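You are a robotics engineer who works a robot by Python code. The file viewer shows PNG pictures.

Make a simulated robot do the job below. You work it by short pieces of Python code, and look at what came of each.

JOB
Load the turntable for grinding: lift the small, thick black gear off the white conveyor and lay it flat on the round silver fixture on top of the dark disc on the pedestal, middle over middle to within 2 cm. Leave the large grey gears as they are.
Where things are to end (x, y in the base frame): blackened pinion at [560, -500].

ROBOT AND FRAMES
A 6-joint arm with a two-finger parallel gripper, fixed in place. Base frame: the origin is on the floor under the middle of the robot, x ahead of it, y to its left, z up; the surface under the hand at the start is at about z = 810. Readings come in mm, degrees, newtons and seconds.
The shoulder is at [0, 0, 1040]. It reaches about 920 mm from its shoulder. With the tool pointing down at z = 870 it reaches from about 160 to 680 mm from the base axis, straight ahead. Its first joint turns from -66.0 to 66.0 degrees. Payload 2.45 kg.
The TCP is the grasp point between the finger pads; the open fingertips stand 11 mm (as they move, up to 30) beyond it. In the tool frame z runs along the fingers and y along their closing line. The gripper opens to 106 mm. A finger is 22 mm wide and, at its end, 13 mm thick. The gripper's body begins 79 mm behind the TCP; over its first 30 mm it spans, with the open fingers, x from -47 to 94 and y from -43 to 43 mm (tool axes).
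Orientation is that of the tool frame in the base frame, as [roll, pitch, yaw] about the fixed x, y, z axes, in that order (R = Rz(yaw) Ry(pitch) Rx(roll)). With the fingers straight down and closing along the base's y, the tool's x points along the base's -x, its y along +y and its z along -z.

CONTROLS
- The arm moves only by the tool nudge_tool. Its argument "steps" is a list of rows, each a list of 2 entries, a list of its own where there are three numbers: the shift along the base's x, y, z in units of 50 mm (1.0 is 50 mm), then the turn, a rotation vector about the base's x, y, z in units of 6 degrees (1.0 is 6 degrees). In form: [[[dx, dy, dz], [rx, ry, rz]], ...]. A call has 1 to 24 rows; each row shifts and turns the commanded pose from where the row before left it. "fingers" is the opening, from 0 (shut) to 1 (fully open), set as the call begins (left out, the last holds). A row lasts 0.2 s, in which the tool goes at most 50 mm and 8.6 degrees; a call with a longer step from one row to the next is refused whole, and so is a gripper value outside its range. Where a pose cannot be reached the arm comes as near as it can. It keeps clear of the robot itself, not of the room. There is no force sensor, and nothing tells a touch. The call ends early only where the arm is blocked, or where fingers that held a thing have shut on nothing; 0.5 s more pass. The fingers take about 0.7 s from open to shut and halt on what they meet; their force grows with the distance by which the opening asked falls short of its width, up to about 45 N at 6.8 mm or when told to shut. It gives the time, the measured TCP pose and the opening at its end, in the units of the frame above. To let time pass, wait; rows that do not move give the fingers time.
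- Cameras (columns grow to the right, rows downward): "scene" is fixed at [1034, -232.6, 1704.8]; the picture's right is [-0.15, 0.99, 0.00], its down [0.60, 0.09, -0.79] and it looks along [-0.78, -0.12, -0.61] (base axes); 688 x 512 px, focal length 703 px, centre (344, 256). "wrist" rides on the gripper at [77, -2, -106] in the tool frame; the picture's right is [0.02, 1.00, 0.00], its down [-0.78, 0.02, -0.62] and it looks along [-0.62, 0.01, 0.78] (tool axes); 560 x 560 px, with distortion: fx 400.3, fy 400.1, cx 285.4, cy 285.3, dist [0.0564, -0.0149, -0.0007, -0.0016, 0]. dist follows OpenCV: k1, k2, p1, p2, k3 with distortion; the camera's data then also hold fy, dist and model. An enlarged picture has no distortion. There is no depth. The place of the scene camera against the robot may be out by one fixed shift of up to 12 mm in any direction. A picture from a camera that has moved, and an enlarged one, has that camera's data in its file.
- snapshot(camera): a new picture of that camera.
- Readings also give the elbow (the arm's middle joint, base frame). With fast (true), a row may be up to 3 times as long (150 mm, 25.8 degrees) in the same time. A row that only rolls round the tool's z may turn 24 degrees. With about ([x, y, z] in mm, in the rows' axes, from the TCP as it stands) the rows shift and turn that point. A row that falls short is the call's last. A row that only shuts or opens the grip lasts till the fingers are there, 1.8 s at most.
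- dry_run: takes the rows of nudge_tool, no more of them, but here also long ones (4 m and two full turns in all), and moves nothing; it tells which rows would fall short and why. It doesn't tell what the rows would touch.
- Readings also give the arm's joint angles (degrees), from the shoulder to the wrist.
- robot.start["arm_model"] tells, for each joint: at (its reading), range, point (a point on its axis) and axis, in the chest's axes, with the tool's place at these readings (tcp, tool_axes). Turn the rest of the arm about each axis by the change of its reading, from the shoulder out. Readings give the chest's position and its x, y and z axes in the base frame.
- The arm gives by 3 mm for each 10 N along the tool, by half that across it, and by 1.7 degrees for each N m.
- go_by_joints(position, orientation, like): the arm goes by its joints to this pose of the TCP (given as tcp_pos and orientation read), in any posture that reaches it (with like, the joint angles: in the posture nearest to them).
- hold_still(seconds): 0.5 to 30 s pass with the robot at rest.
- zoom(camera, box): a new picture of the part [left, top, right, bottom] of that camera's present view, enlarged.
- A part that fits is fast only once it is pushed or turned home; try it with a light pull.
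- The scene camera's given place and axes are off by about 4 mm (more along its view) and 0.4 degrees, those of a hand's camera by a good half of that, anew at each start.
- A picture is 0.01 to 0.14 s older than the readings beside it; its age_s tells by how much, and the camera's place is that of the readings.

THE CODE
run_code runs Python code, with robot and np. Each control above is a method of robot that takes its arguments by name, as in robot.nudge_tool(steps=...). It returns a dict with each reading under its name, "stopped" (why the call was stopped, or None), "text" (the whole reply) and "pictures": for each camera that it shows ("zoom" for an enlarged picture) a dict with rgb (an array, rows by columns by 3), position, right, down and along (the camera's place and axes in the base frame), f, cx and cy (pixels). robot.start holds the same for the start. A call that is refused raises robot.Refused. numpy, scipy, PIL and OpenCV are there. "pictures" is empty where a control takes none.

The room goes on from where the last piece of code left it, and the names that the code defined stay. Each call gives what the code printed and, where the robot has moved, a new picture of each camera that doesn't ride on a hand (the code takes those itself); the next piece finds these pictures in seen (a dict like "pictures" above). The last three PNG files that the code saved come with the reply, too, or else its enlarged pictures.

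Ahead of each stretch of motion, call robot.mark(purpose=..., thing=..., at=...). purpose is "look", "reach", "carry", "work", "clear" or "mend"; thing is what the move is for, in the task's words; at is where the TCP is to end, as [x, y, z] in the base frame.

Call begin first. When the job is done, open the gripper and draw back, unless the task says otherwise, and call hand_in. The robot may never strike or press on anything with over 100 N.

Request:
begin()

```text
The code runs in /workdir/runs/start0.
t: 0.0
tcp_pos: [267.1, -44.7, 1359.3]
orientation: [-180.0, 0.1, -179.9]
finger_gap: 105.9
joint angles: [9.5, 0.5, 0.0, 35.7, 0.0, 90.0, -9.6]
elbow: [5.2, 0.4, 1349.2]
chest position: [-0.2, -0.4, 1040.4]
chest axes: [[1.0, 0.0002, 0.0], [-0.0002, 1.0, 0.0], [0.0, 0.0, 1.0]]
at 0 s; pictures: scene
```

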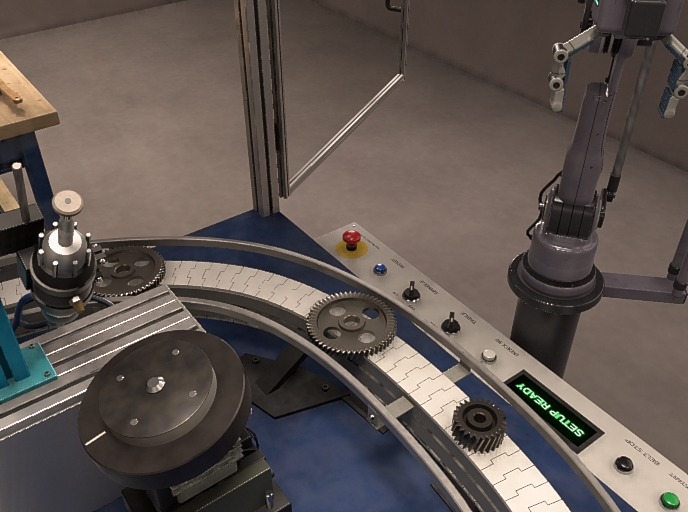

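```python
import json
print({k:v for k,v in robot.start.items() if k not in('pictures',)})
from PIL import Image
for k,p in robot.start['pictures'].items():
    print(k,{a:b for a,b in p.items() if a!='rgb'})
z1=robot.zoom(camera='scene',box=[430,380,530,470])
z2=robot.zoom(camera='scene',box=[60,310,280,500])
w=robot.snapshot(camera='wrist')
for n,r in (('z1',z1),('z2',z2),('w',w)):
    for k,p in r['pictures'].items():
        print(n,k,p['rgb'].shape,{a:b for a,b in p.items() if a!='rgb'})
        Image.fromarray(p['rgb']).save(n+'.png')
```

```text
{'stopped': None, 'text': 't: 0.0\ntcp_pos: [267.1, -44.7, 1359.3]\norientation: [-180.0, 0.1, -179.9]\nfinger_gap: 105.9\njoint angles: [9.5, 0.5, 0.0, 35.7, 0.0, 90.0, -9.6]\nelbow: [5.2, 0.4, 1349.2]\nchest position: [-0.2, -0.4, 1040.4]\nchest axes: [[1.0, 0.0002, 0.0], [-0.0002, 1.0, 0.0], [0.0, 0.0, 1.0]]', 't': 0.0, 'tcp_pos': [267.1, -44.7, 1359.3], 'orientation': [-180.0, 0.1, -179.9], 'finger_gap': 105.9, 'joint angles': [9.5, 0.5, 0.0, 35.7, 0.0, 90.0, -9.6], 'elbow': [5.2, 0.4, 1349.2], 'chest position': [-0.2, -0.4, 1040.4], 'chest axes': [[1.0, 0.0002, 0.0], [-0.0002, 1.0, 0.0], [0.0, 0.0, 1.0]], 'arm_model': {'at': [9.52, 0.54, 0.0, 35.7, 0.04, 89.95, -9.57], 'range': [[-64.0, 64.0], [-52.0, 84.0], [0.0, 0.0], [28.0, 167.0], [-164.0, 164.0], [-115.0, 115.0], [-172.0, 172.0]], 'point': [[0.0, 0.0, -115.0], [0.0, 0.0, 0.0], [0.9, -0.1, 93.6], [2.9, -0.5, 312.0], [168.7, -28.3, 545.9], [267.3, -44.8, 545.9], [267.3, -44.8, 481.9]], 'axis': [[0.0, 0.0, -1.0], [0.0, 0.0, 0.0], [0.0, 0.0, 0.0], [0.0, 0.0, 0.0], [0.9862, -0.1654, 0.0], [0.1654, 0.9862, 0.0007], [0.0009, 0.0006, -1.0]], 'slides': [False, False, False, False, False, False, False], 'tcp': [267.5, -44.7, 319.9], 'tool_axes': [[-1.0, -0.0008, -0.0009],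 [-0.0008, 1.0, 0.0005], [0.0009, 0.0006, -1.0]]}}
scene {'position': array([1034. , -232.6, 1704.8]), 'right': array([-0.1473,  0.9891,  0.    ]), 'down': array([ 0.6037,  0.0899, -0.7921]), 'along': array([-0.7835, -0.1166, -0.6104]), 'f': 703.4, 'cx': 344.0, 'cy': 256.0, 'age_s': 0.089}
wrist {'position': array([ 190.5,  -45.5, 1464.4]), 'right': array([-0.0226,  0.9997,  0.    ]), 'down': array([0.7826, 0.0177, 0.6223]), 'along': array([ 0.6221,  0.0141, -0.7828]), 'f': 400.3, 'cx': 285.4, 'cy': 285.3, 'fy': 400.1, 'dist': array([ 0.0564, -0.0149, -0.0007, -0.0016,  0.    ]), 'model': 'radial', 'age_s': 0.039}
z1 zoom (512, 688, 3) {'position': array([1034. , -232.6, 1704.8]), 'right': array([-0.1473,  0.9891,  0.    ]), 'down': array([ 0.6037,  0.0899, -0.7921]), 'along': array([-0.7835, -0.1166, -0.6104]), 'f': 4001.3, 'cx': -429.7, 'cy': -705.4, 'age_s': 0.089}
z2 zoom (512, 688, 3) {'position': array([1034. , -232.6, 1704.8]), 'right': array([-0.1473,  0.9891,  0.    ]), 'down': array([ 0.6037,  0.0899, -0.7921]), 'along': array([-0.7835, -0.1166, -0.6104]), 'f': 1895.4, 'cx': 812.9, 'cy': -145.5, 'age_s': 0.089}
w wrist (560, 560, 3) {'position': array([ 190.5,  -45.5, 1464.4]), 'right': array([-0.0226,  0.9997,  0.    ]), 'down': array([0.7826, 0.0177, 0.6223]), 'along': array([ 0.6221,  0.0141, -0.7828]), 'f': 400.3, 'cx': 285.4, 'cy': 285.3, 'fy': 400.1, 'dist': array([ 0.0564, -0.0149, -0.0007, -0.0016,  0.    ]), 'model': 'radial', 'age_s': 0.039}
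at 0 s; pictures: z1.png, z2.png, w.png
```

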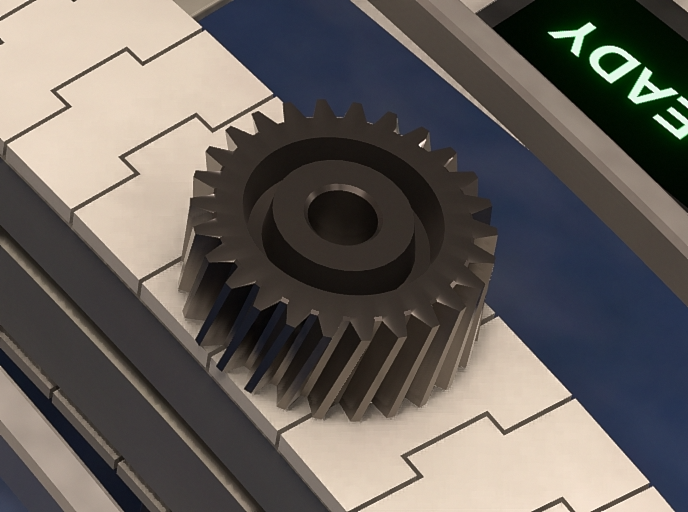

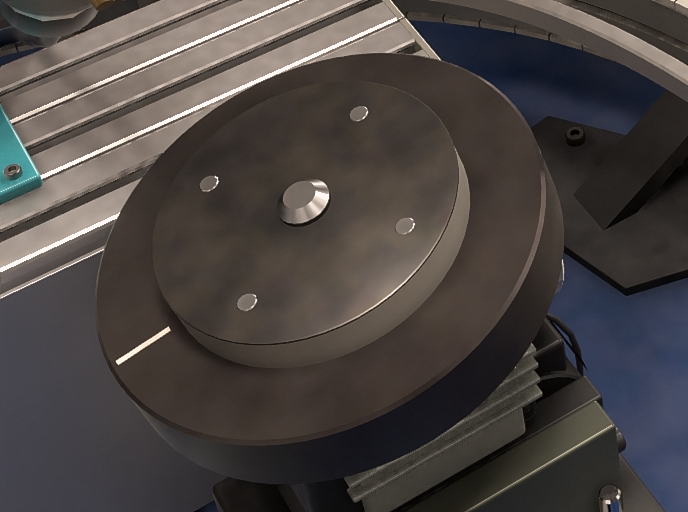

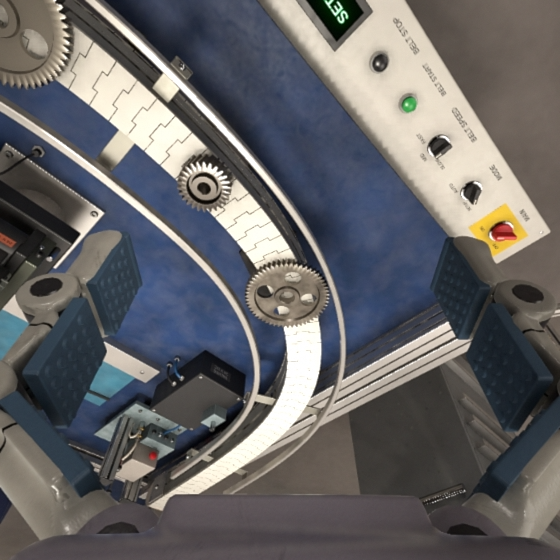

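```python
import cv2
def ray(p,u,v):
    if 'dist' in p and p.get('dist') is not None:
        K=np.array([[p['f'],0,p['cx']],[0,p.get('fy',p['f']),p['cy']],[0,0,1]])
        x,y=cv2.undistortPoints(np.array([[[u,v]]],float),K,np.array(p['dist'],float))[0,0]
    else:
        x=(u-p['cx'])/p['f'];y=(v-p['cy'])/p['f']
    d=x*np.array(p['right'])+y*np.array(p['down'])+np.array(p['along'])
    return np.array(p['position'],float),d/np.linalg.norm(d)
def atz(p,u,v,z):
    o,d=ray(p,u,v);return o+d*(z-o[2])/d[2]
def tri(*rs):
    A=np.zeros((3,3));b=np.zeros(3)
    for o,d in rs:
        M=np.eye(3)-np.outer(d,d);A+=M;b+=M@o
    X=np.linalg.solve(A,b)
    return X,[np.linalg.norm(np.cross(X-o,d)) for o,d in rs]
def proj(p,X):
    X=np.atleast_2d(np.array(X,float))-p['position']
    c=np.stack([X@p['right'],X@p['down'],X@p['along']],1)
    if p.get('dist') is not None:
        K=np.array([[p['f'],0,p['cx']],[0,p.get('fy',p['f']),p['cy']],[0,0,1]])
        return cv2.projectPoints(c,np.zeros(3),np.zeros(3),K,np.array(p['dist'],float))[0][:,0]
    return np.stack([c[:,0]/c[:,2]*p['f']+p['cx'],c[:,1]/c[:,2]*p['f']+p['cy']],1)
S=robot.start['pictures']['scene'];W=w['pictures']['wrist'];Z1=z1['pictures']['zoom'];Z2=z2['pictures']['zoom']
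print(tri(ray(Z1,342,213),ray(W,204,187)))
for z in (850,900,950,1000,1050): print(z,atz(Z2,304,200,z))
z3=robot.zoom(camera='wrist',box=[160,135,255,230]);Z3=z3['pictures']['zoom']
print({a:b for a,b in Z3.items() if a!='rgb'})
Image.fromarray(Z3['rgb']).save('z3.png')
z4=robot.zoom(camera='scene',box=[100,340,215,426]);Z4=z4['pictures']['zoom']
Image.fromarray(Z4['rgb']).save('z4.png')
z5=robot.zoom(camera='scene',box=[0,150,260,420]);Z5=z5['pictures']['zoom']
Image.fromarray(Z5['rgb']).save('z5.png')
```

```text
(array([ 416.87884048, -145.5082381 ,  978.66251529]), [np.float64(0.2123096888255863), np.float64(0.21230968882557427)])
850 [ 316.09735704 -646.84588784  850.        ]
900 [ 358.08979053 -622.61531415  900.        ]
950 [ 400.08222402 -598.38474045  950.        ]
1000 [ 442.07465751 -574.15416676 1000.        ]
1050 [ 484.06709101 -549.92359307 1050.        ]
{'position': array([ 190.5,  -45.5, 1464.4]), 'right': array([-0.0226,  0.9997,  0.    ]), 'down': array([0.7826, 0.0177, 0.6223]), 'along': array([ 0.6221,  0.0141, -0.7828]), 'f': 2374.9, 'cx': 738.1, 'cy': 884.8, 'age_s': 0.039}
at 0 s; pictures: z3.png, z4.png, z5.png
```

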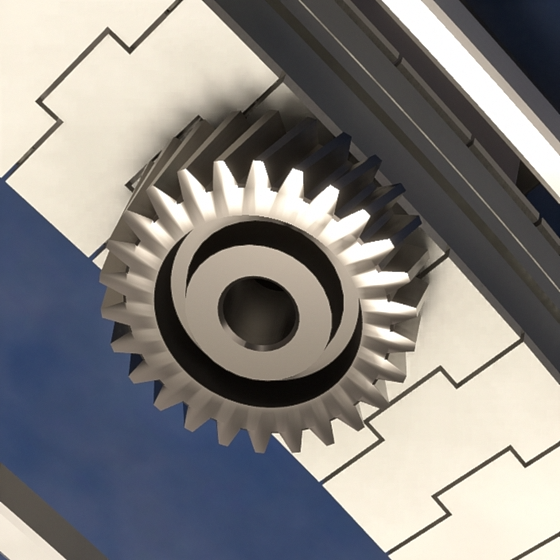

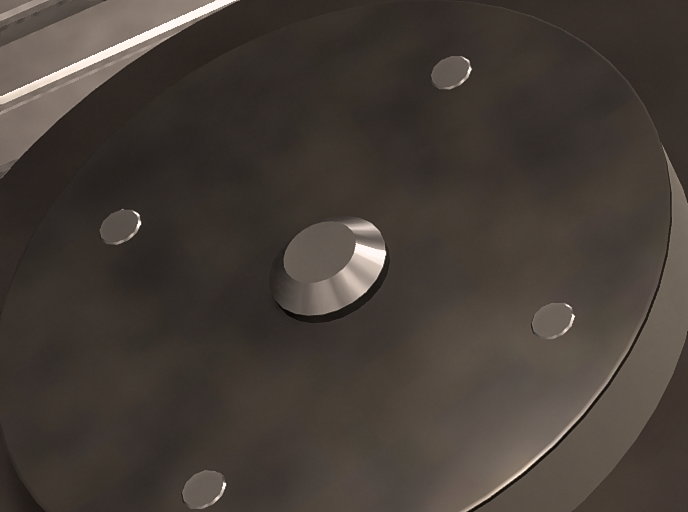

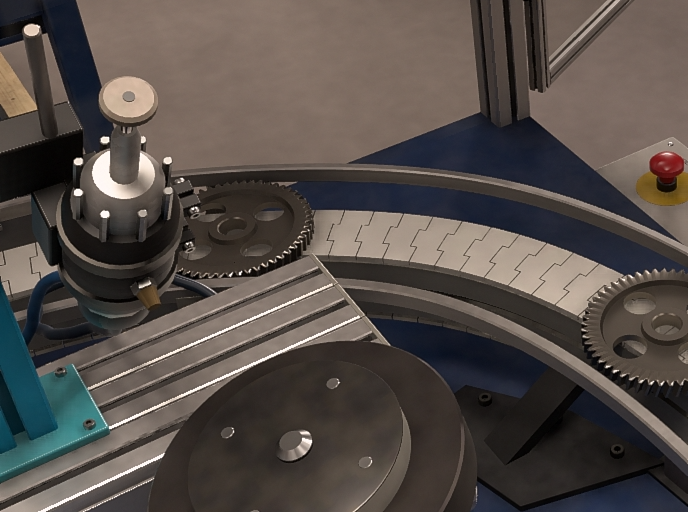

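```python
from scipy.spatial.transform import Rotation as Rot
def Rof(o): return Rot.from_euler('xyz',o,degrees=True)
def Rtool(az,tilt,camtop):
    a=np.radians(az);t=np.radians(tilt)
    h=np.array([np.cos(a),np.sin(a),0]);up=np.array([0,0,1.])
    z=h*np.sin(t)-up*np.cos(t)
    x=-(h*np.cos(t)+up*np.sin(t))
    if camtop:x=-x
    return Rot.from_matrix(np.stack([x,np.cross(z,x),z],1))
cur=robot.start
def row(p0,R0,p1,R1):
    return [list((np.array(p1,float)-np.array(p0,float))/50),list(np.degrees((R1*R0.inv()).as_rotvec())/6)]
p0=cur['tcp_pos'];R0=Rof(cur['orientation'])
for t in (0,25,35,40,45,50):
    r=robot.dry_run(steps=[row(p0,R0,[560,-500,1170],Rtool(-42,t,False))])
    print(t,r['text']);print()
print(r.keys())
```

```text
0 would fall short: row 1 (row 1: the arm can't take that pose from this posture; short by 285.0 mm and 21.0 degrees; no clear posture reaches the last pose from here)

25 would fall short: row 1 (row 1: the arm is stretched; short by 124.0 mm and 10.0 degrees; no clear posture reaches the last pose from here; it does with the tool turned by [-20.0, -22.0, 0.0] degrees about the base axes)

35 would fall short: row 1 (row 1: the arm is stretched; short by 23.0 mm and 2.0 degrees; no clear posture reaches the last pose from here; it does with the tool turned by [-10.0, -11.0, 0.0] degrees about the base axes)

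40 every row is in reach

45 every row is in reach

50 every row is in reach

dict_keys(['stopped', 'text', 'every row is in reach', 'pictures'])
at 0 s; pictures: scene
```

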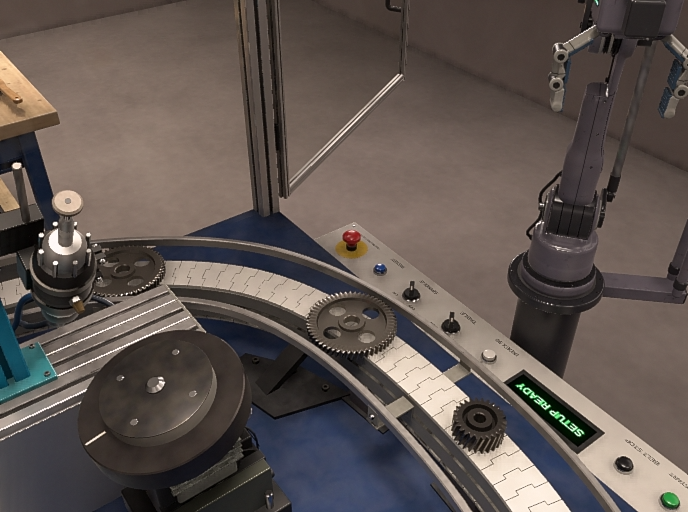

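```python
from scipy.optimize import least_squares
# hub outer ring and bore, both views
print('bore',tri(ray(Z1,342,214),ray(Z3,258.5,313.5)))
# tooth tips on the top face
tipsS=[(289,102),(322,99),(357,102),(392,112),(425,128),(455,149),(477,174),(492,203),(497,232),(259,113),(230,128),(208,149),(195,173),(191,201)]
tipsW=[(258,160),(220,161),(184,169),(152,187),(127,212),(108,243),(101,277),(102,312),(112,347),(131,379),(157,407),(188,429),(224,445),(261,452),(298,451),(333,443),(364,429),(388,406),(406,378),(416,346),(416,311),(408,275),(391,241),(366,211),(334,186),(297,169)]
for z in (970,974,978,982):
    out=[]
    for p,t in ((Z1,tipsS),(Z3,tipsW)):
        P=np.array([atz(p,u,v,z)[:2] for u,v in t])
        f=least_squares(lambda c:np.linalg.norm(P-c[:2],axis=1)-c[2],[417,-145,36])
        out.append(np.round(f.x,1))
    print(z,out)
z6=robot.zoom(camera='scene',box=[360,330,600,510]);Z6=z6['pictures']['zoom']
z7=robot.zoom(camera='wrist',box=[60,30,320,290]);Z7=z7['pictures']['zoom']
Image.fromarray(Z6['rgb']).resize((1376,1024),Image.LANCZOS).save('z6.png');Image.fromarray(Z7['rgb']).resize((1120,1120),Image.LANCZOS).save('z7.png')
```

```text
bore (array([ 418.23251001, -145.57522668,  979.88108746]), [np.float64(0.29582905129911957), np.float64(0.2958290512991293)])
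970 [array([ 410.3, -144.2,   35.1]), array([ 422.7, -147.1,   35.1])]
974 [array([ 413.7, -144.7,   34.9]), array([ 420.8, -146.2,   34.8])]
978 [array([ 417.1, -145.1,   34.7]), array([ 418.9, -145.4,   34.5])]
982 [array([ 420.5, -145.6,   34.6]), array([ 417. , -144.6,   34.3])]
at 0 s; pictures: z6.png, z7.png
```

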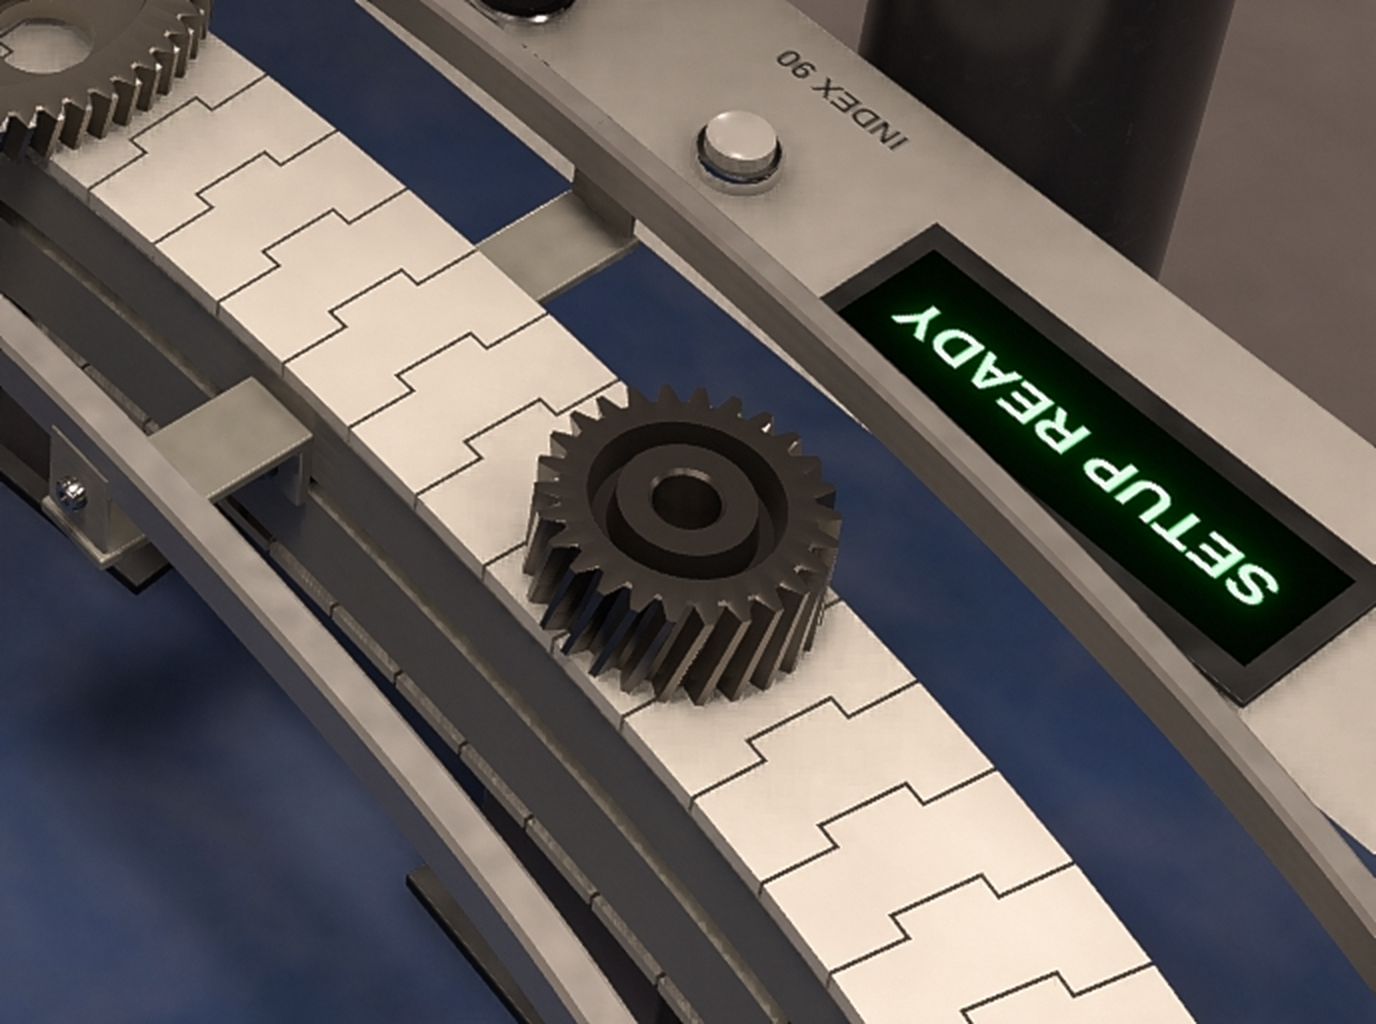

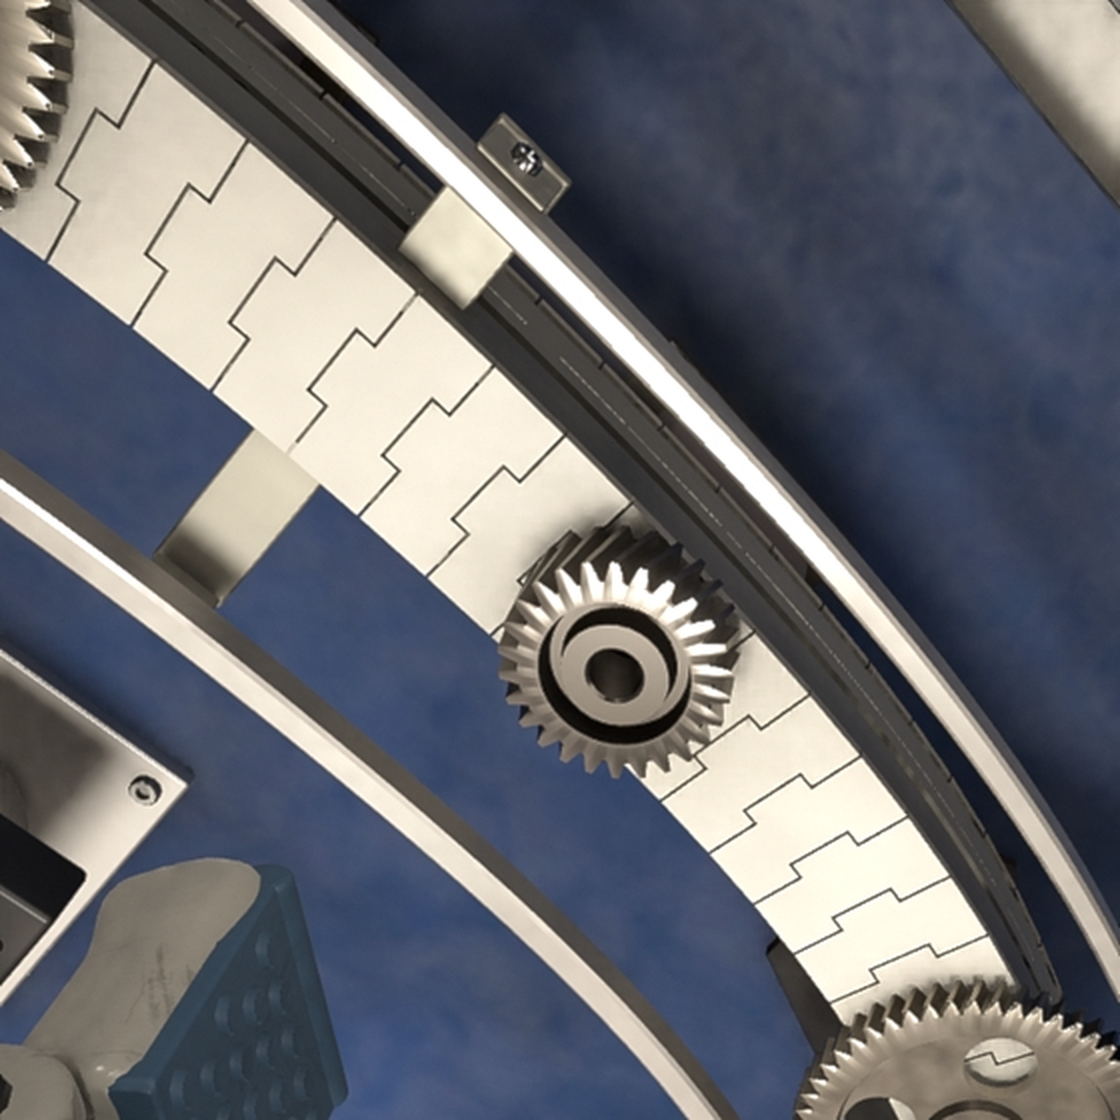

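```python
def rect(p,z,x0,x1,y0,y1,s):
    xs=np.arange(x0,x1,1/s);ys=np.arange(y0,y1,1/s)
    X,Y=np.meshgrid(xs,ys,indexing='ij')
    uv=proj(p,np.stack([X.ravel(),Y.ravel(),np.full(X.size,z)],1)).reshape(*X.shape,2).astype(np.float32)
    return cv2.remap(p['rgb'],uv[...,0],uv[...,1],cv2.INTER_LINEAR)
# belt corners: slat joints
pairs=[((918,682),(810,694)),((997,769),(860,753)),((1073,863),(906,816)),((693,803),(662,803)),((762,887),(712,853)),((547,314),(565,436)),((478,250),(494,367)),((351,428),(361,515)),((415,497),(428,576))]
for a,b in pairs: print(tri(ray(Z6,a[0]/2,a[1]/2),ray(Z7,b[0]/2,b[1]/2)))
ims=[]
for z in (945,965,975):
    a=rect(S,z,200,600,-380,60,1.2);b=rect(W,z,200,600,-380,60,1.2)
    ims.append((a//2+b//2))
Image.fromarray(np.hstack(ims)).save('r.png')
```

```text
(array([437.70840572, -90.16845098, 949.22830789]), [np.float64(0.03186102381974381), np.float64(0.03186102381968618)])
(array([458.4662997 , -74.21287546, 948.65949391]), [np.float64(0.48762843462461586), np.float64(0.48762843462459093)])
(array([481.11645309, -59.3393892 , 949.0406088 ]), [np.float64(0.3801696487329873), np.float64(0.3801696487329835)])
(array([ 477.91411783, -140.78352823,  949.06020294]), [np.float64(0.21602260583619662), np.float64(0.21602260583626234)])
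(array([ 496.96246421, -125.79659905,  948.44631167]), [np.float64(0.4045171236089316), np.float64(0.40451712360894176)])
(array([ 352.92512799, -166.68814957,  960.77807516]), [np.float64(11.017554420094827), np.float64(11.017554420094882)])
(array([ 334.58668544, -184.2174384 ,  960.67133761]), [np.float64(11.131493018149826), np.float64(11.131493018149863)])
(array([ 382.92953751, -222.01536567,  949.71427957]), [np.float64(0.5347130951768683), np.float64(0.5347130951768231)])
(array([ 401.44957048, -205.52984782,  949.23394483]), [np.float64(0.6211592499430241), np.float64(0.6211592499429207)])
at 0 s; pictures: r.png
```

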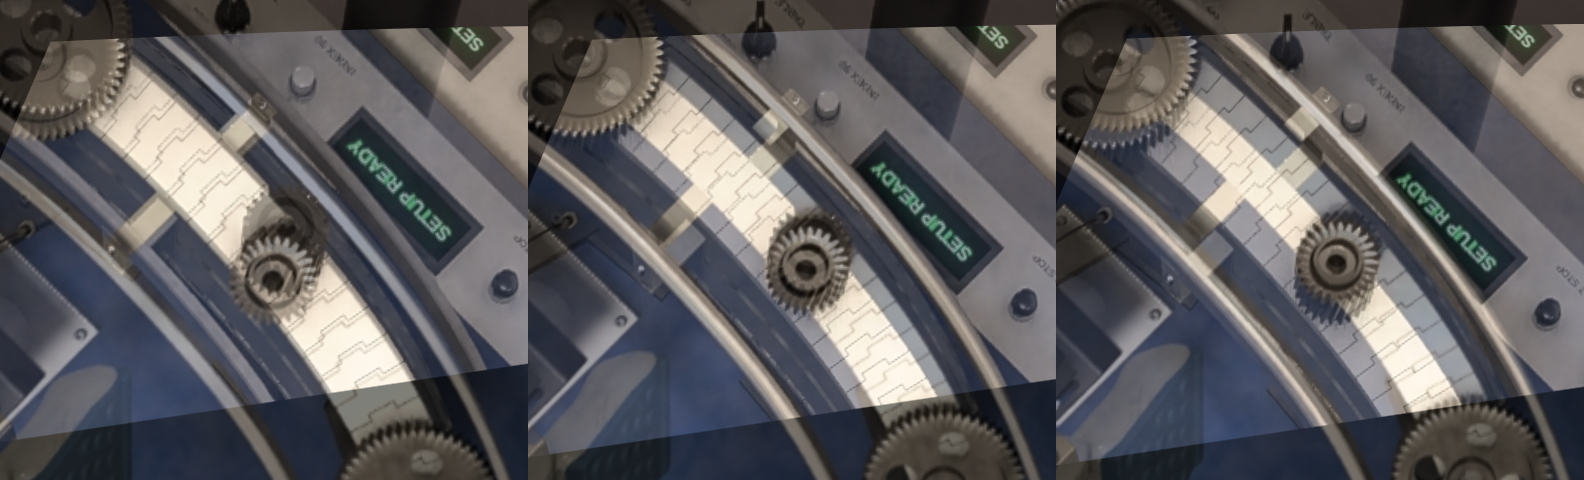

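```python
C=np.array([418.2,-145.3])
# outer rail top face edges (2x picture coords)
for z in (968,972,976):
    for nm,p,pts in (('S',Z6,[(822,297),(812,315),(1100,572),(1080,580)]),('W',Z7,[(700,378),(684,395),(850,548),(833,562)])):
        P=np.array([atz(p,u/2,v/2,z)[:2]-C for u,v in pts])
        h=np.array([np.cos(np.radians(-49.5)),np.sin(np.radians(-49.5))])
        print(z,nm,np.round(P@h,1),np.round(P@np.array([-h[1],h[0]]),1))
for az in (-30,-42,-49):
  for t in (42,45):
    Rg=Rtool(az,t,False);h=np.array([np.cos(np.radians(az)),np.sin(np.radians(az)),0])
    g=np.array([*C,980])-6*h;pre=g-70*Rg.as_matrix()[:,2]
    Rp=Rtool(-42,t,False);hp=np.array([np.cos(np.radians(-42)),np.sin(np.radians(-42)),0])
    pl=np.array([560,-500,1176.])-6*hp
    way=[(p0,R0),(pre,Rg),(g,Rg),(g+[0,0,100],Rg),(pl-130*hp+[0,0,45],Rp),(pl+[0,0,40],Rp),(pl,Rp)]
    r=robot.dry_run(steps=[row(*a,*b) for a,b in zip(way,way[1:])]);print(az,t,r['text'])
z8=robot.zoom(camera='scene',box=[520,0,688,125]);Z8=z8['pictures']['zoom']
Image.fromarray(Z8['rgb']).resize((1376,1024),Image.LANCZOS).save('z8.png')
print(proj(Z8,[[267.1,-44.7-53,1359.3-11],[267.1,-44.7+53,1359.3-11],[267.1+11,-44.7-53,1359.3-11],[267.1+11,-44.7+53,1359.3-11],[267.1,-44.7,1359.3+79]])*2)
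```

```text
968 S [-76.5 -70.4 -73.3 -67.8] [-37.2 -34.1  59.2  58.4]
968 W [-76.  -69.4 -76.2 -69.6] [-43.  -42.6  18.4  18.4]
972 S [-73.5 -67.5 -70.4 -64.9] [-34.8 -31.7  61.1  60.3]
972 W [-77.2 -70.7 -77.4 -70.8] [-43.5 -43.1  17.3  17.3]
976 S [-70.6 -64.6 -67.5 -62. ] [-32.3 -29.3  63.   62.2]
976 W [-78.4 -71.9 -78.6 -72.1] [-44.1 -43.6  16.3  16.3]
-30 42 every row is in reach
-30 45 every row is in reach
-42 42 every row is in reach
-42 45 every row is in reach
-49 42 every row is in reach
-49 45 every row is in reach
[[ 326.61701539  887.8210869 ]
 [1118.43793449  938.37174431]
 [ 334.053058    922.87366414]
 [1134.72088572  974.53578755]
 [ 879.53579141  271.44667155]]
at 0 s; pictures: scene, z8.png
```

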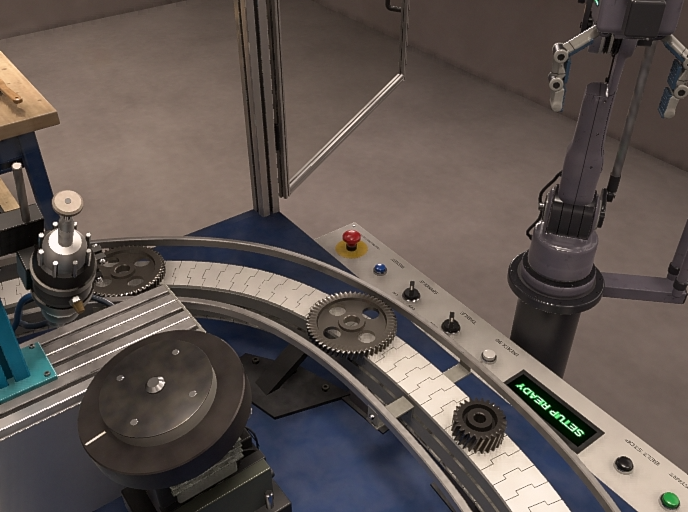

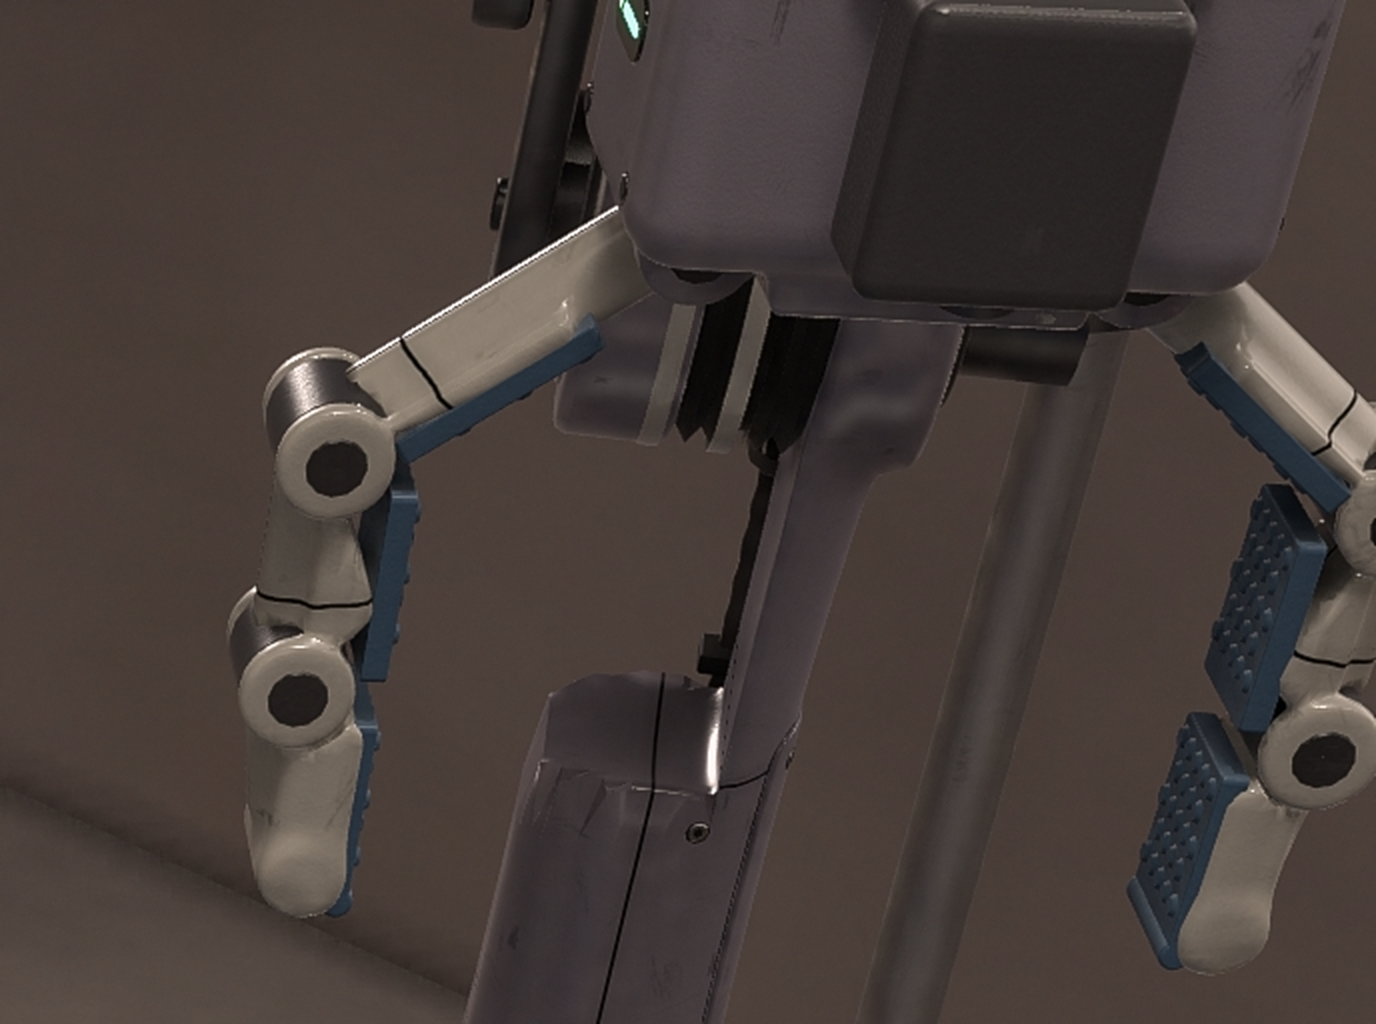

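```python
from scipy.interpolate import CubicSpline
def path_rows(pts,Ra,Rb,n,rot_end=1.0):
    # pts: dense polyline; eased timing
    pts=np.array(pts,float);d=np.r_[0,np.cumsum(np.linalg.norm(np.diff(pts,axis=0),axis=1))]
    u=np.linspace(0,1,n+1);s=0.5-0.5*np.cos(np.pi*u)
    P=np.stack([np.interp(s*d[-1],d,pts[:,i]) for i in range(3)],1)
    rv=(Rb*Ra.inv()).as_rotvec()
    sr=0.5-0.5*np.cos(np.pi*np.clip(u/rot_end,0,1))
    Rs=[Rot.from_rotvec(rv*k)*Ra for k in sr]
    rows=[row(P[i],Rs[i],P[i+1],Rs[i+1]) for i in range(n)]
    rows=[[[float(x) for x in a],[float(x) for x in b]] for a,b in rows]
    print('max step',max(np.linalg.norm(r[0]) for r in rows)*50,max(np.linalg.norm(r[1]) for r in rows)*6)
    return rows
def bez(*c):
    from math import comb
    c=np.array(c,float);n=len(c)-1;t=np.linspace(0,1,200)[:,None]
    return sum(comb(n,i)*(1-t)**(n-i)*t**i*c[i] for i in range(n+1))
AZ=-42;Rg=Rtool(AZ,44,False);h=np.array([np.cos(np.radians(AZ)),np.sin(np.radians(AZ)),0]);lat=np.array([-h[1],h[0],0]);tz=Rg.as_matrix()[:,2]
g=np.array([*C,980])-7*h;pre=g-70*tz
rows=path_rows(bez(p0,pre-60*tz+[0,0,30],pre),R0,Rg,14)
print(robot.dry_run(steps=rows)['text'])
robot.mark(purpose='reach',thing='small thick black gear',at=[float(x) for x in g])
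r=robot.nudge_tool(steps=rows,fingers=1.0);print(r['text']);print(pre,Rg.as_euler('xyz',degrees=True))
cmd=pre.copy();cur=r
W2=robot.snapshot(camera='wrist')['pictures']['wrist'];Image.fromarray(W2['rgb']).save('w2.png')
u,v=proj(W2,[*C,965])[0];print(u,v)
Z9=robot.zoom(camera='wrist',box=[int(u-100),int(v-100),int(u+100),int(v+100)])['pictures']['zoom']
Image.fromarray(Z9['rgb']).resize((1120,1120),Image.LANCZOS).save('z9.png')
```

```text
max step 39.27540650186751 6.686081232578488
every row is in reach
t: 3.3
tcp_pos: [376.8, -109.2, 1029.8]
orientation: [-180.0, 44.1, 138.1]
finger_gap: 105.9
joint angles: [0.8, -16.3, 0.0, 120.6, -32.4, 58.4, 50.4]
elbow: [-86.8, -0.4, 1339.2]
joints allow a turn about the tool's z of: [120.0, -220.0]
chest position: [-0.2, -0.4, 1040.4]
chest axes: [[1.0, 0.0, 0.0], [0.0, 1.0, 0.0], [0.0, 0.0, 1.0]]
[ 376.86176208 -108.07888339 1030.35378602] [180.  44. 138.]
284.60497243778127 154.90831602227487
at 3 s; pictures: scene, w2.png, z9.png
```

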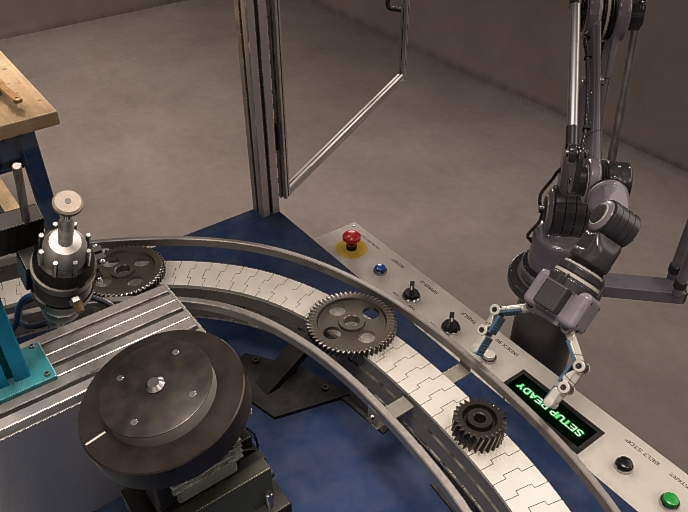

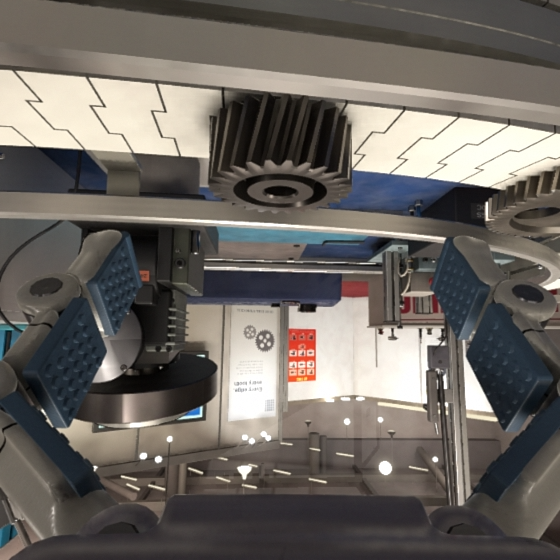

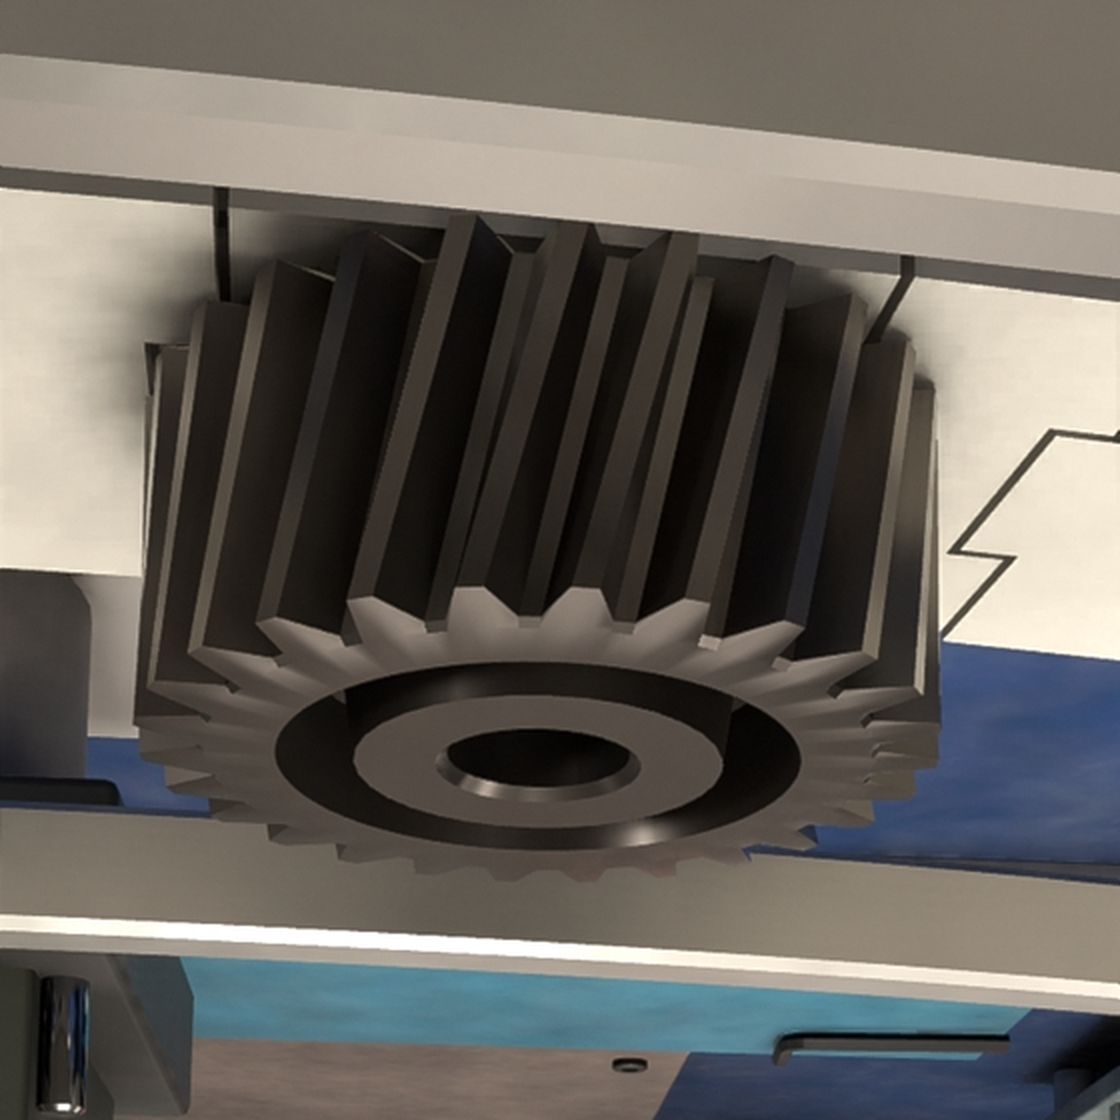

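```python
r9=ray(Z9,538.5/2,764/2)
print(tri(r9,ray(Z3,258.5,313.5)));print(tri(r9,ray(Z1,342,214)));print(tri(r9,ray(Z1,342,214),ray(Z3,258.5,313.5)))
tips9=[(470,588),(586,588),(697,601),(792,623),(871,655),(920,692),(937,729),(361,598),(266,620),(194,650),(151,685),(135,722),(142,758),(935,764),(585,881),(507,880),(665,874),(744,859),(343,857),(273,836),(815,847),(868,822)]
bot9=[(465,213),(778,258),(858,296),(911,342),(364,233),(270,262),(203,303)]
for z in (976,978,980,982):
    P=np.array([atz(Z9,u/2,v/2,z)[:2] for u,v in tips9])
    f=least_squares(lambda c:np.linalg.norm(P-c[:2],axis=1)-c[2],[417,-145,36])
    hs=least_squares(lambda q:np.linalg.norm(np.array([atz(Z9,u/2,v/2,q[0])[:2] for u,v in bot9])-f.x[:2],axis=1)-f.x[2],[950]).x
    print(z,np.round(f.x,1),np.round(np.std(f.fun),2),hs)
# finger symmetry check in wrist view
Rm=Rof(cur['orientation']).as_matrix();pm=np.array(cur['tcp_pos'])
print(proj(W2,[pm+Rm@np.array(q) for q in ([11,-53,11],[11,53,11],[-11,-53,11],[-11,53,11])]))
Z10=robot.zoom(camera='wrist',box=[60,290,240,470])['pictures']['zoom']
Image.fromarray(Z10['rgb']).resize((1120,1120),Image.LANCZOS).save('z10.png')
Z11=robot.zoom(camera='scene',box=[440,250,640,460])['pictures']['zoom']
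Image.fromarray(Z11['rgb']).resize((1376,1024),Image.LANCZOS).save('z11.png')
```

```text
(array([ 415.69438717, -144.69042642,  984.46794476]), [np.float64(0.5502614805163084), np.float64(0.5502614805163966)])
(array([ 419.18803716, -147.04215482,  982.29134308]), [np.float64(1.2181818296317577), np.float64(1.2181818296316633)])
(array([ 418.15250931, -146.0789601 ,  981.83526431]), [np.float64(1.7984066932297391), np.float64(1.258533971473896), np.float64(1.3210536362620298)])
976 [ 430.7 -158.9   36.7] 0.38 [944.98130194]
978 [ 426.8 -155.4   35.8] 0.37 [947.79330974]
980 [ 422.9 -151.9   34.8] 0.36 [950.60531754]
982 [ 418.9 -148.3   33.9] 0.35 [953.41732534]
[[118.8593763  217.66383651]
 [443.40912712 224.20952207]
 [133.64743248 272.26196147]
 [426.95399343 277.43050245]]
at 3 s; pictures: z10.png, z11.png
```

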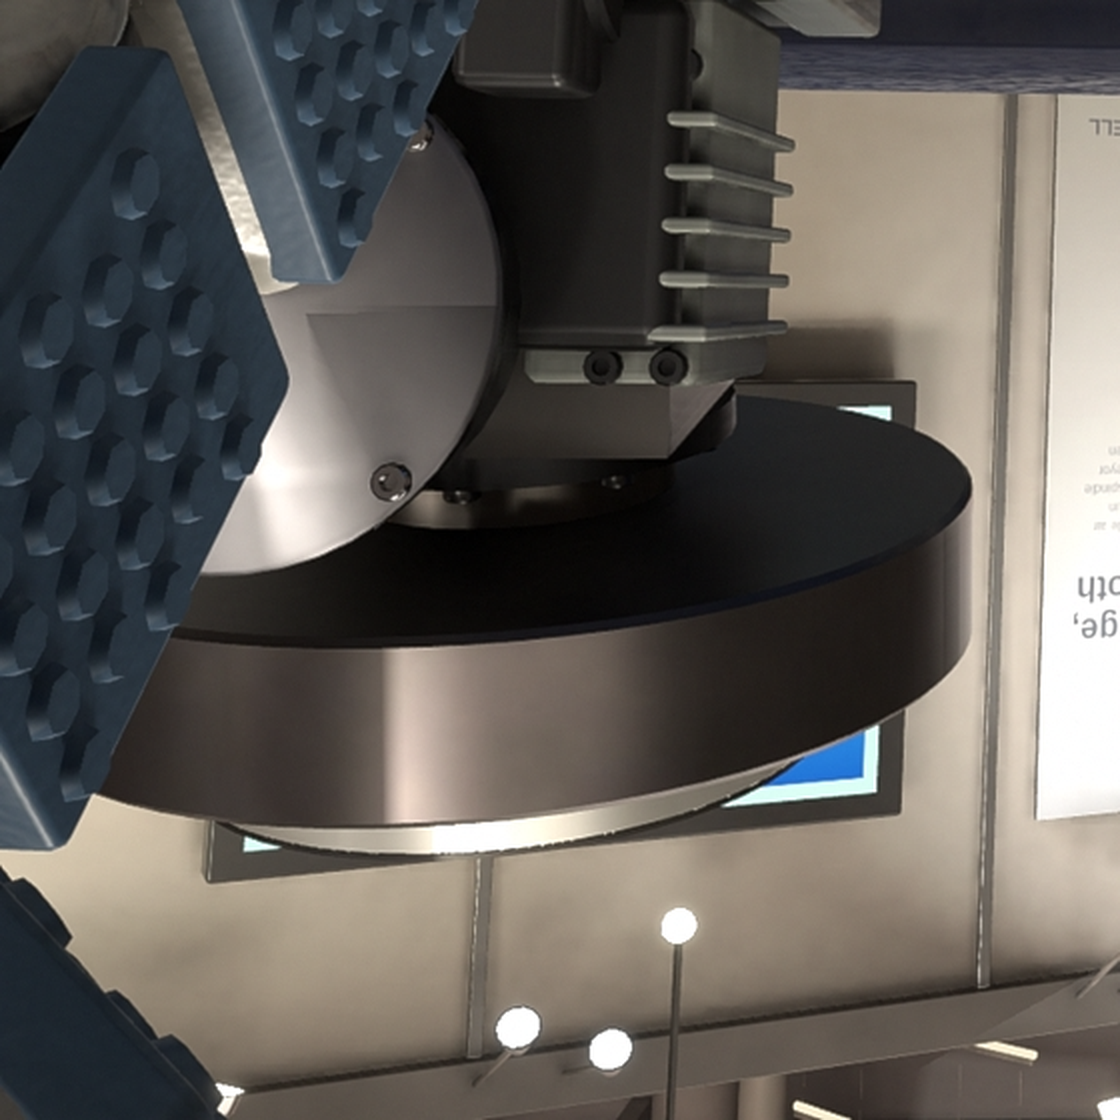

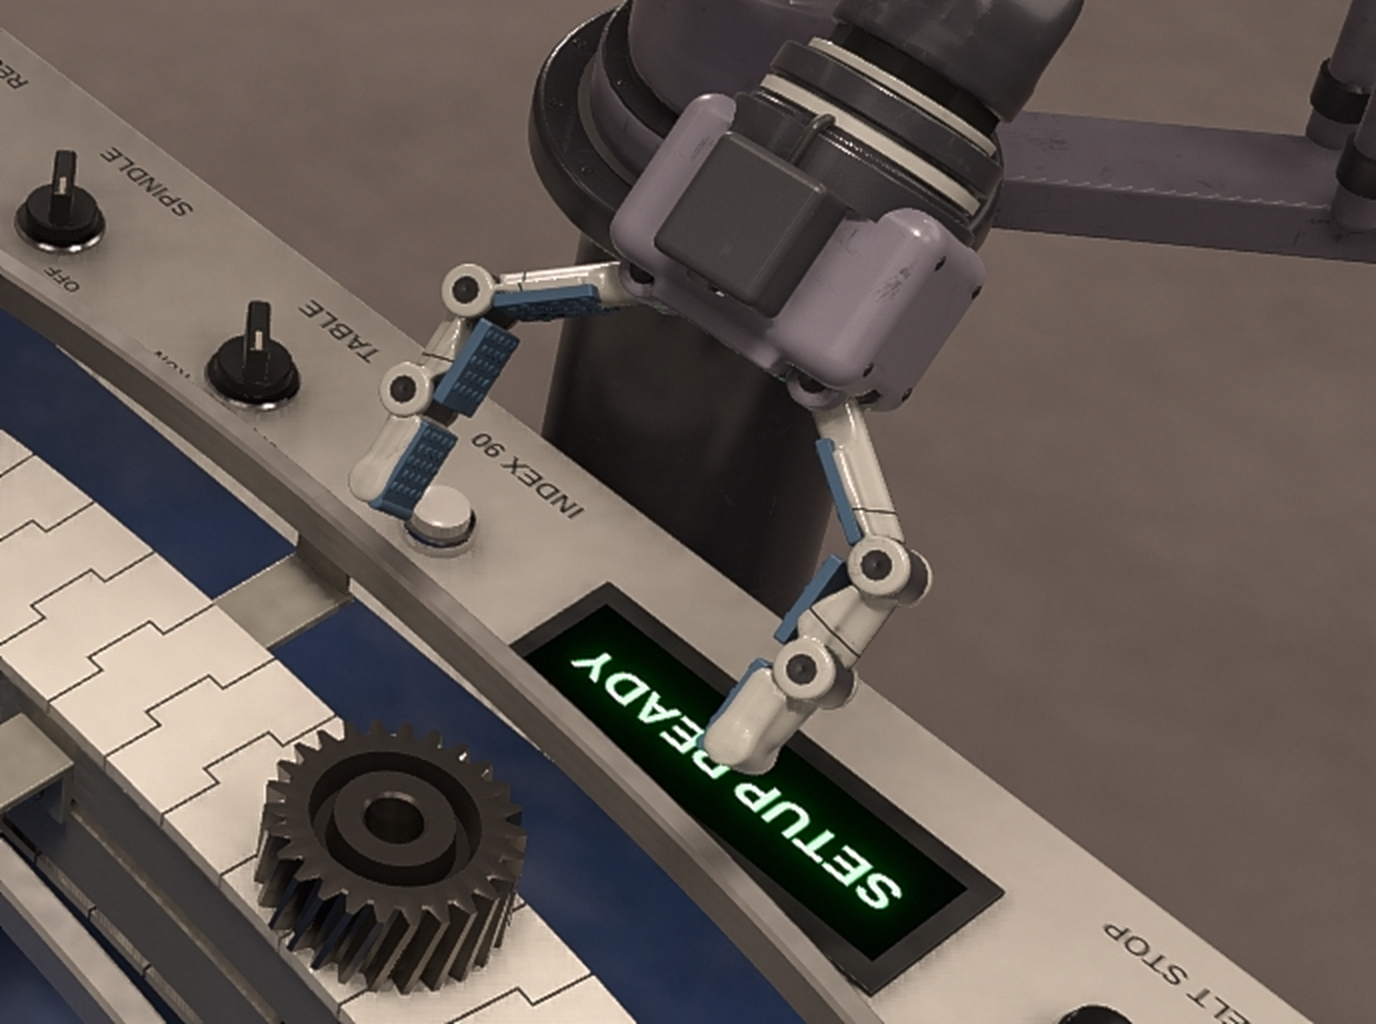

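```python
C=np.array([420.3,-149.4])
g=np.array([*C,980.5])-7*h+np.array([0,0.7,0])
rows=path_rows(bez(cmd,g-25*tz,g),Rg,Rg,6)
robot.mark(purpose='reach',thing='small thick black gear',at=[float(x) for x in g])
r=robot.nudge_tool(steps=rows);print(r['text']);cmd=g.copy();print(g)
W3=robot.snapshot(camera='wrist')['pictures']['wrist']
if r['stopped'] is None and np.linalg.norm(np.array(r['tcp_pos'])-g)<3:
    r=robot.nudge_tool(steps=[[[0,0,0],[0,0,0]]],fingers=0.0);print(r['text'])
cur=r
W4=robot.snapshot(camera='wrist')['pictures']['wrist'];Image.fromarray(np.hstack([W3['rgb'],W4['rgb']])).save('w4.png')
Z12=robot.zoom(camera='wrist',box=[120,110,450,440])['pictures']['zoom']
Image.fromarray(Z12['rgb']).resize((1120,1120),Image.LANCZOS).save('z12.png')
Z13=robot.zoom(camera='scene',box=[415,365,555,470])['pictures']['zoom']
Image.fromarray(Z13['rgb']).resize((1376,1024),Image.LANCZOS).save('z13.png')
```

```text
max step 18.098130654011023 0.0
t: 4.8
tcp_pos: [415.8, -144.9, 980.6]
orientation: [-180.0, 44.1, 138.1]
finger_gap: 105.9
joint angles: [7.5, 0.5, 0.0, 136.4, -28.5, 55.0, 43.5]
elbow: [1.4, -0.6, 1354.0]
joints allow a turn about the tool's z of: [120.0, -210.0]
chest position: [-0.2, -0.4, 1040.4]
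chest axes: [[1.0, 0.0, 0.0], [0.0, 1.0, 0.0], [0.0, 0.0, 1.0]]
[ 415.09798622 -144.01608576  980.5       ]
t: 6.0
tcp_pos: [415.5, -143.2, 981.8]
orientation: [-179.8, 43.9, 138.0]
finger_gap: 69.7
joint angles: [7.3, 0.4, 0.0, 136.2, -28.9, 55.3, 43.9]
elbow: [-0.9, 0.2, 1348.2]
joints allow a turn about the tool's z of: [120.0, -210.0]
chest position: [-0.2, -0.4, 1040.4]
chest axes: [[1.0, 0.0, 0.0], [0.0, 1.0, 0.0], [0.0, 0.0, 1.0]]
at 6 s; pictures: scene, w4.png, z12.png, z13.png
```

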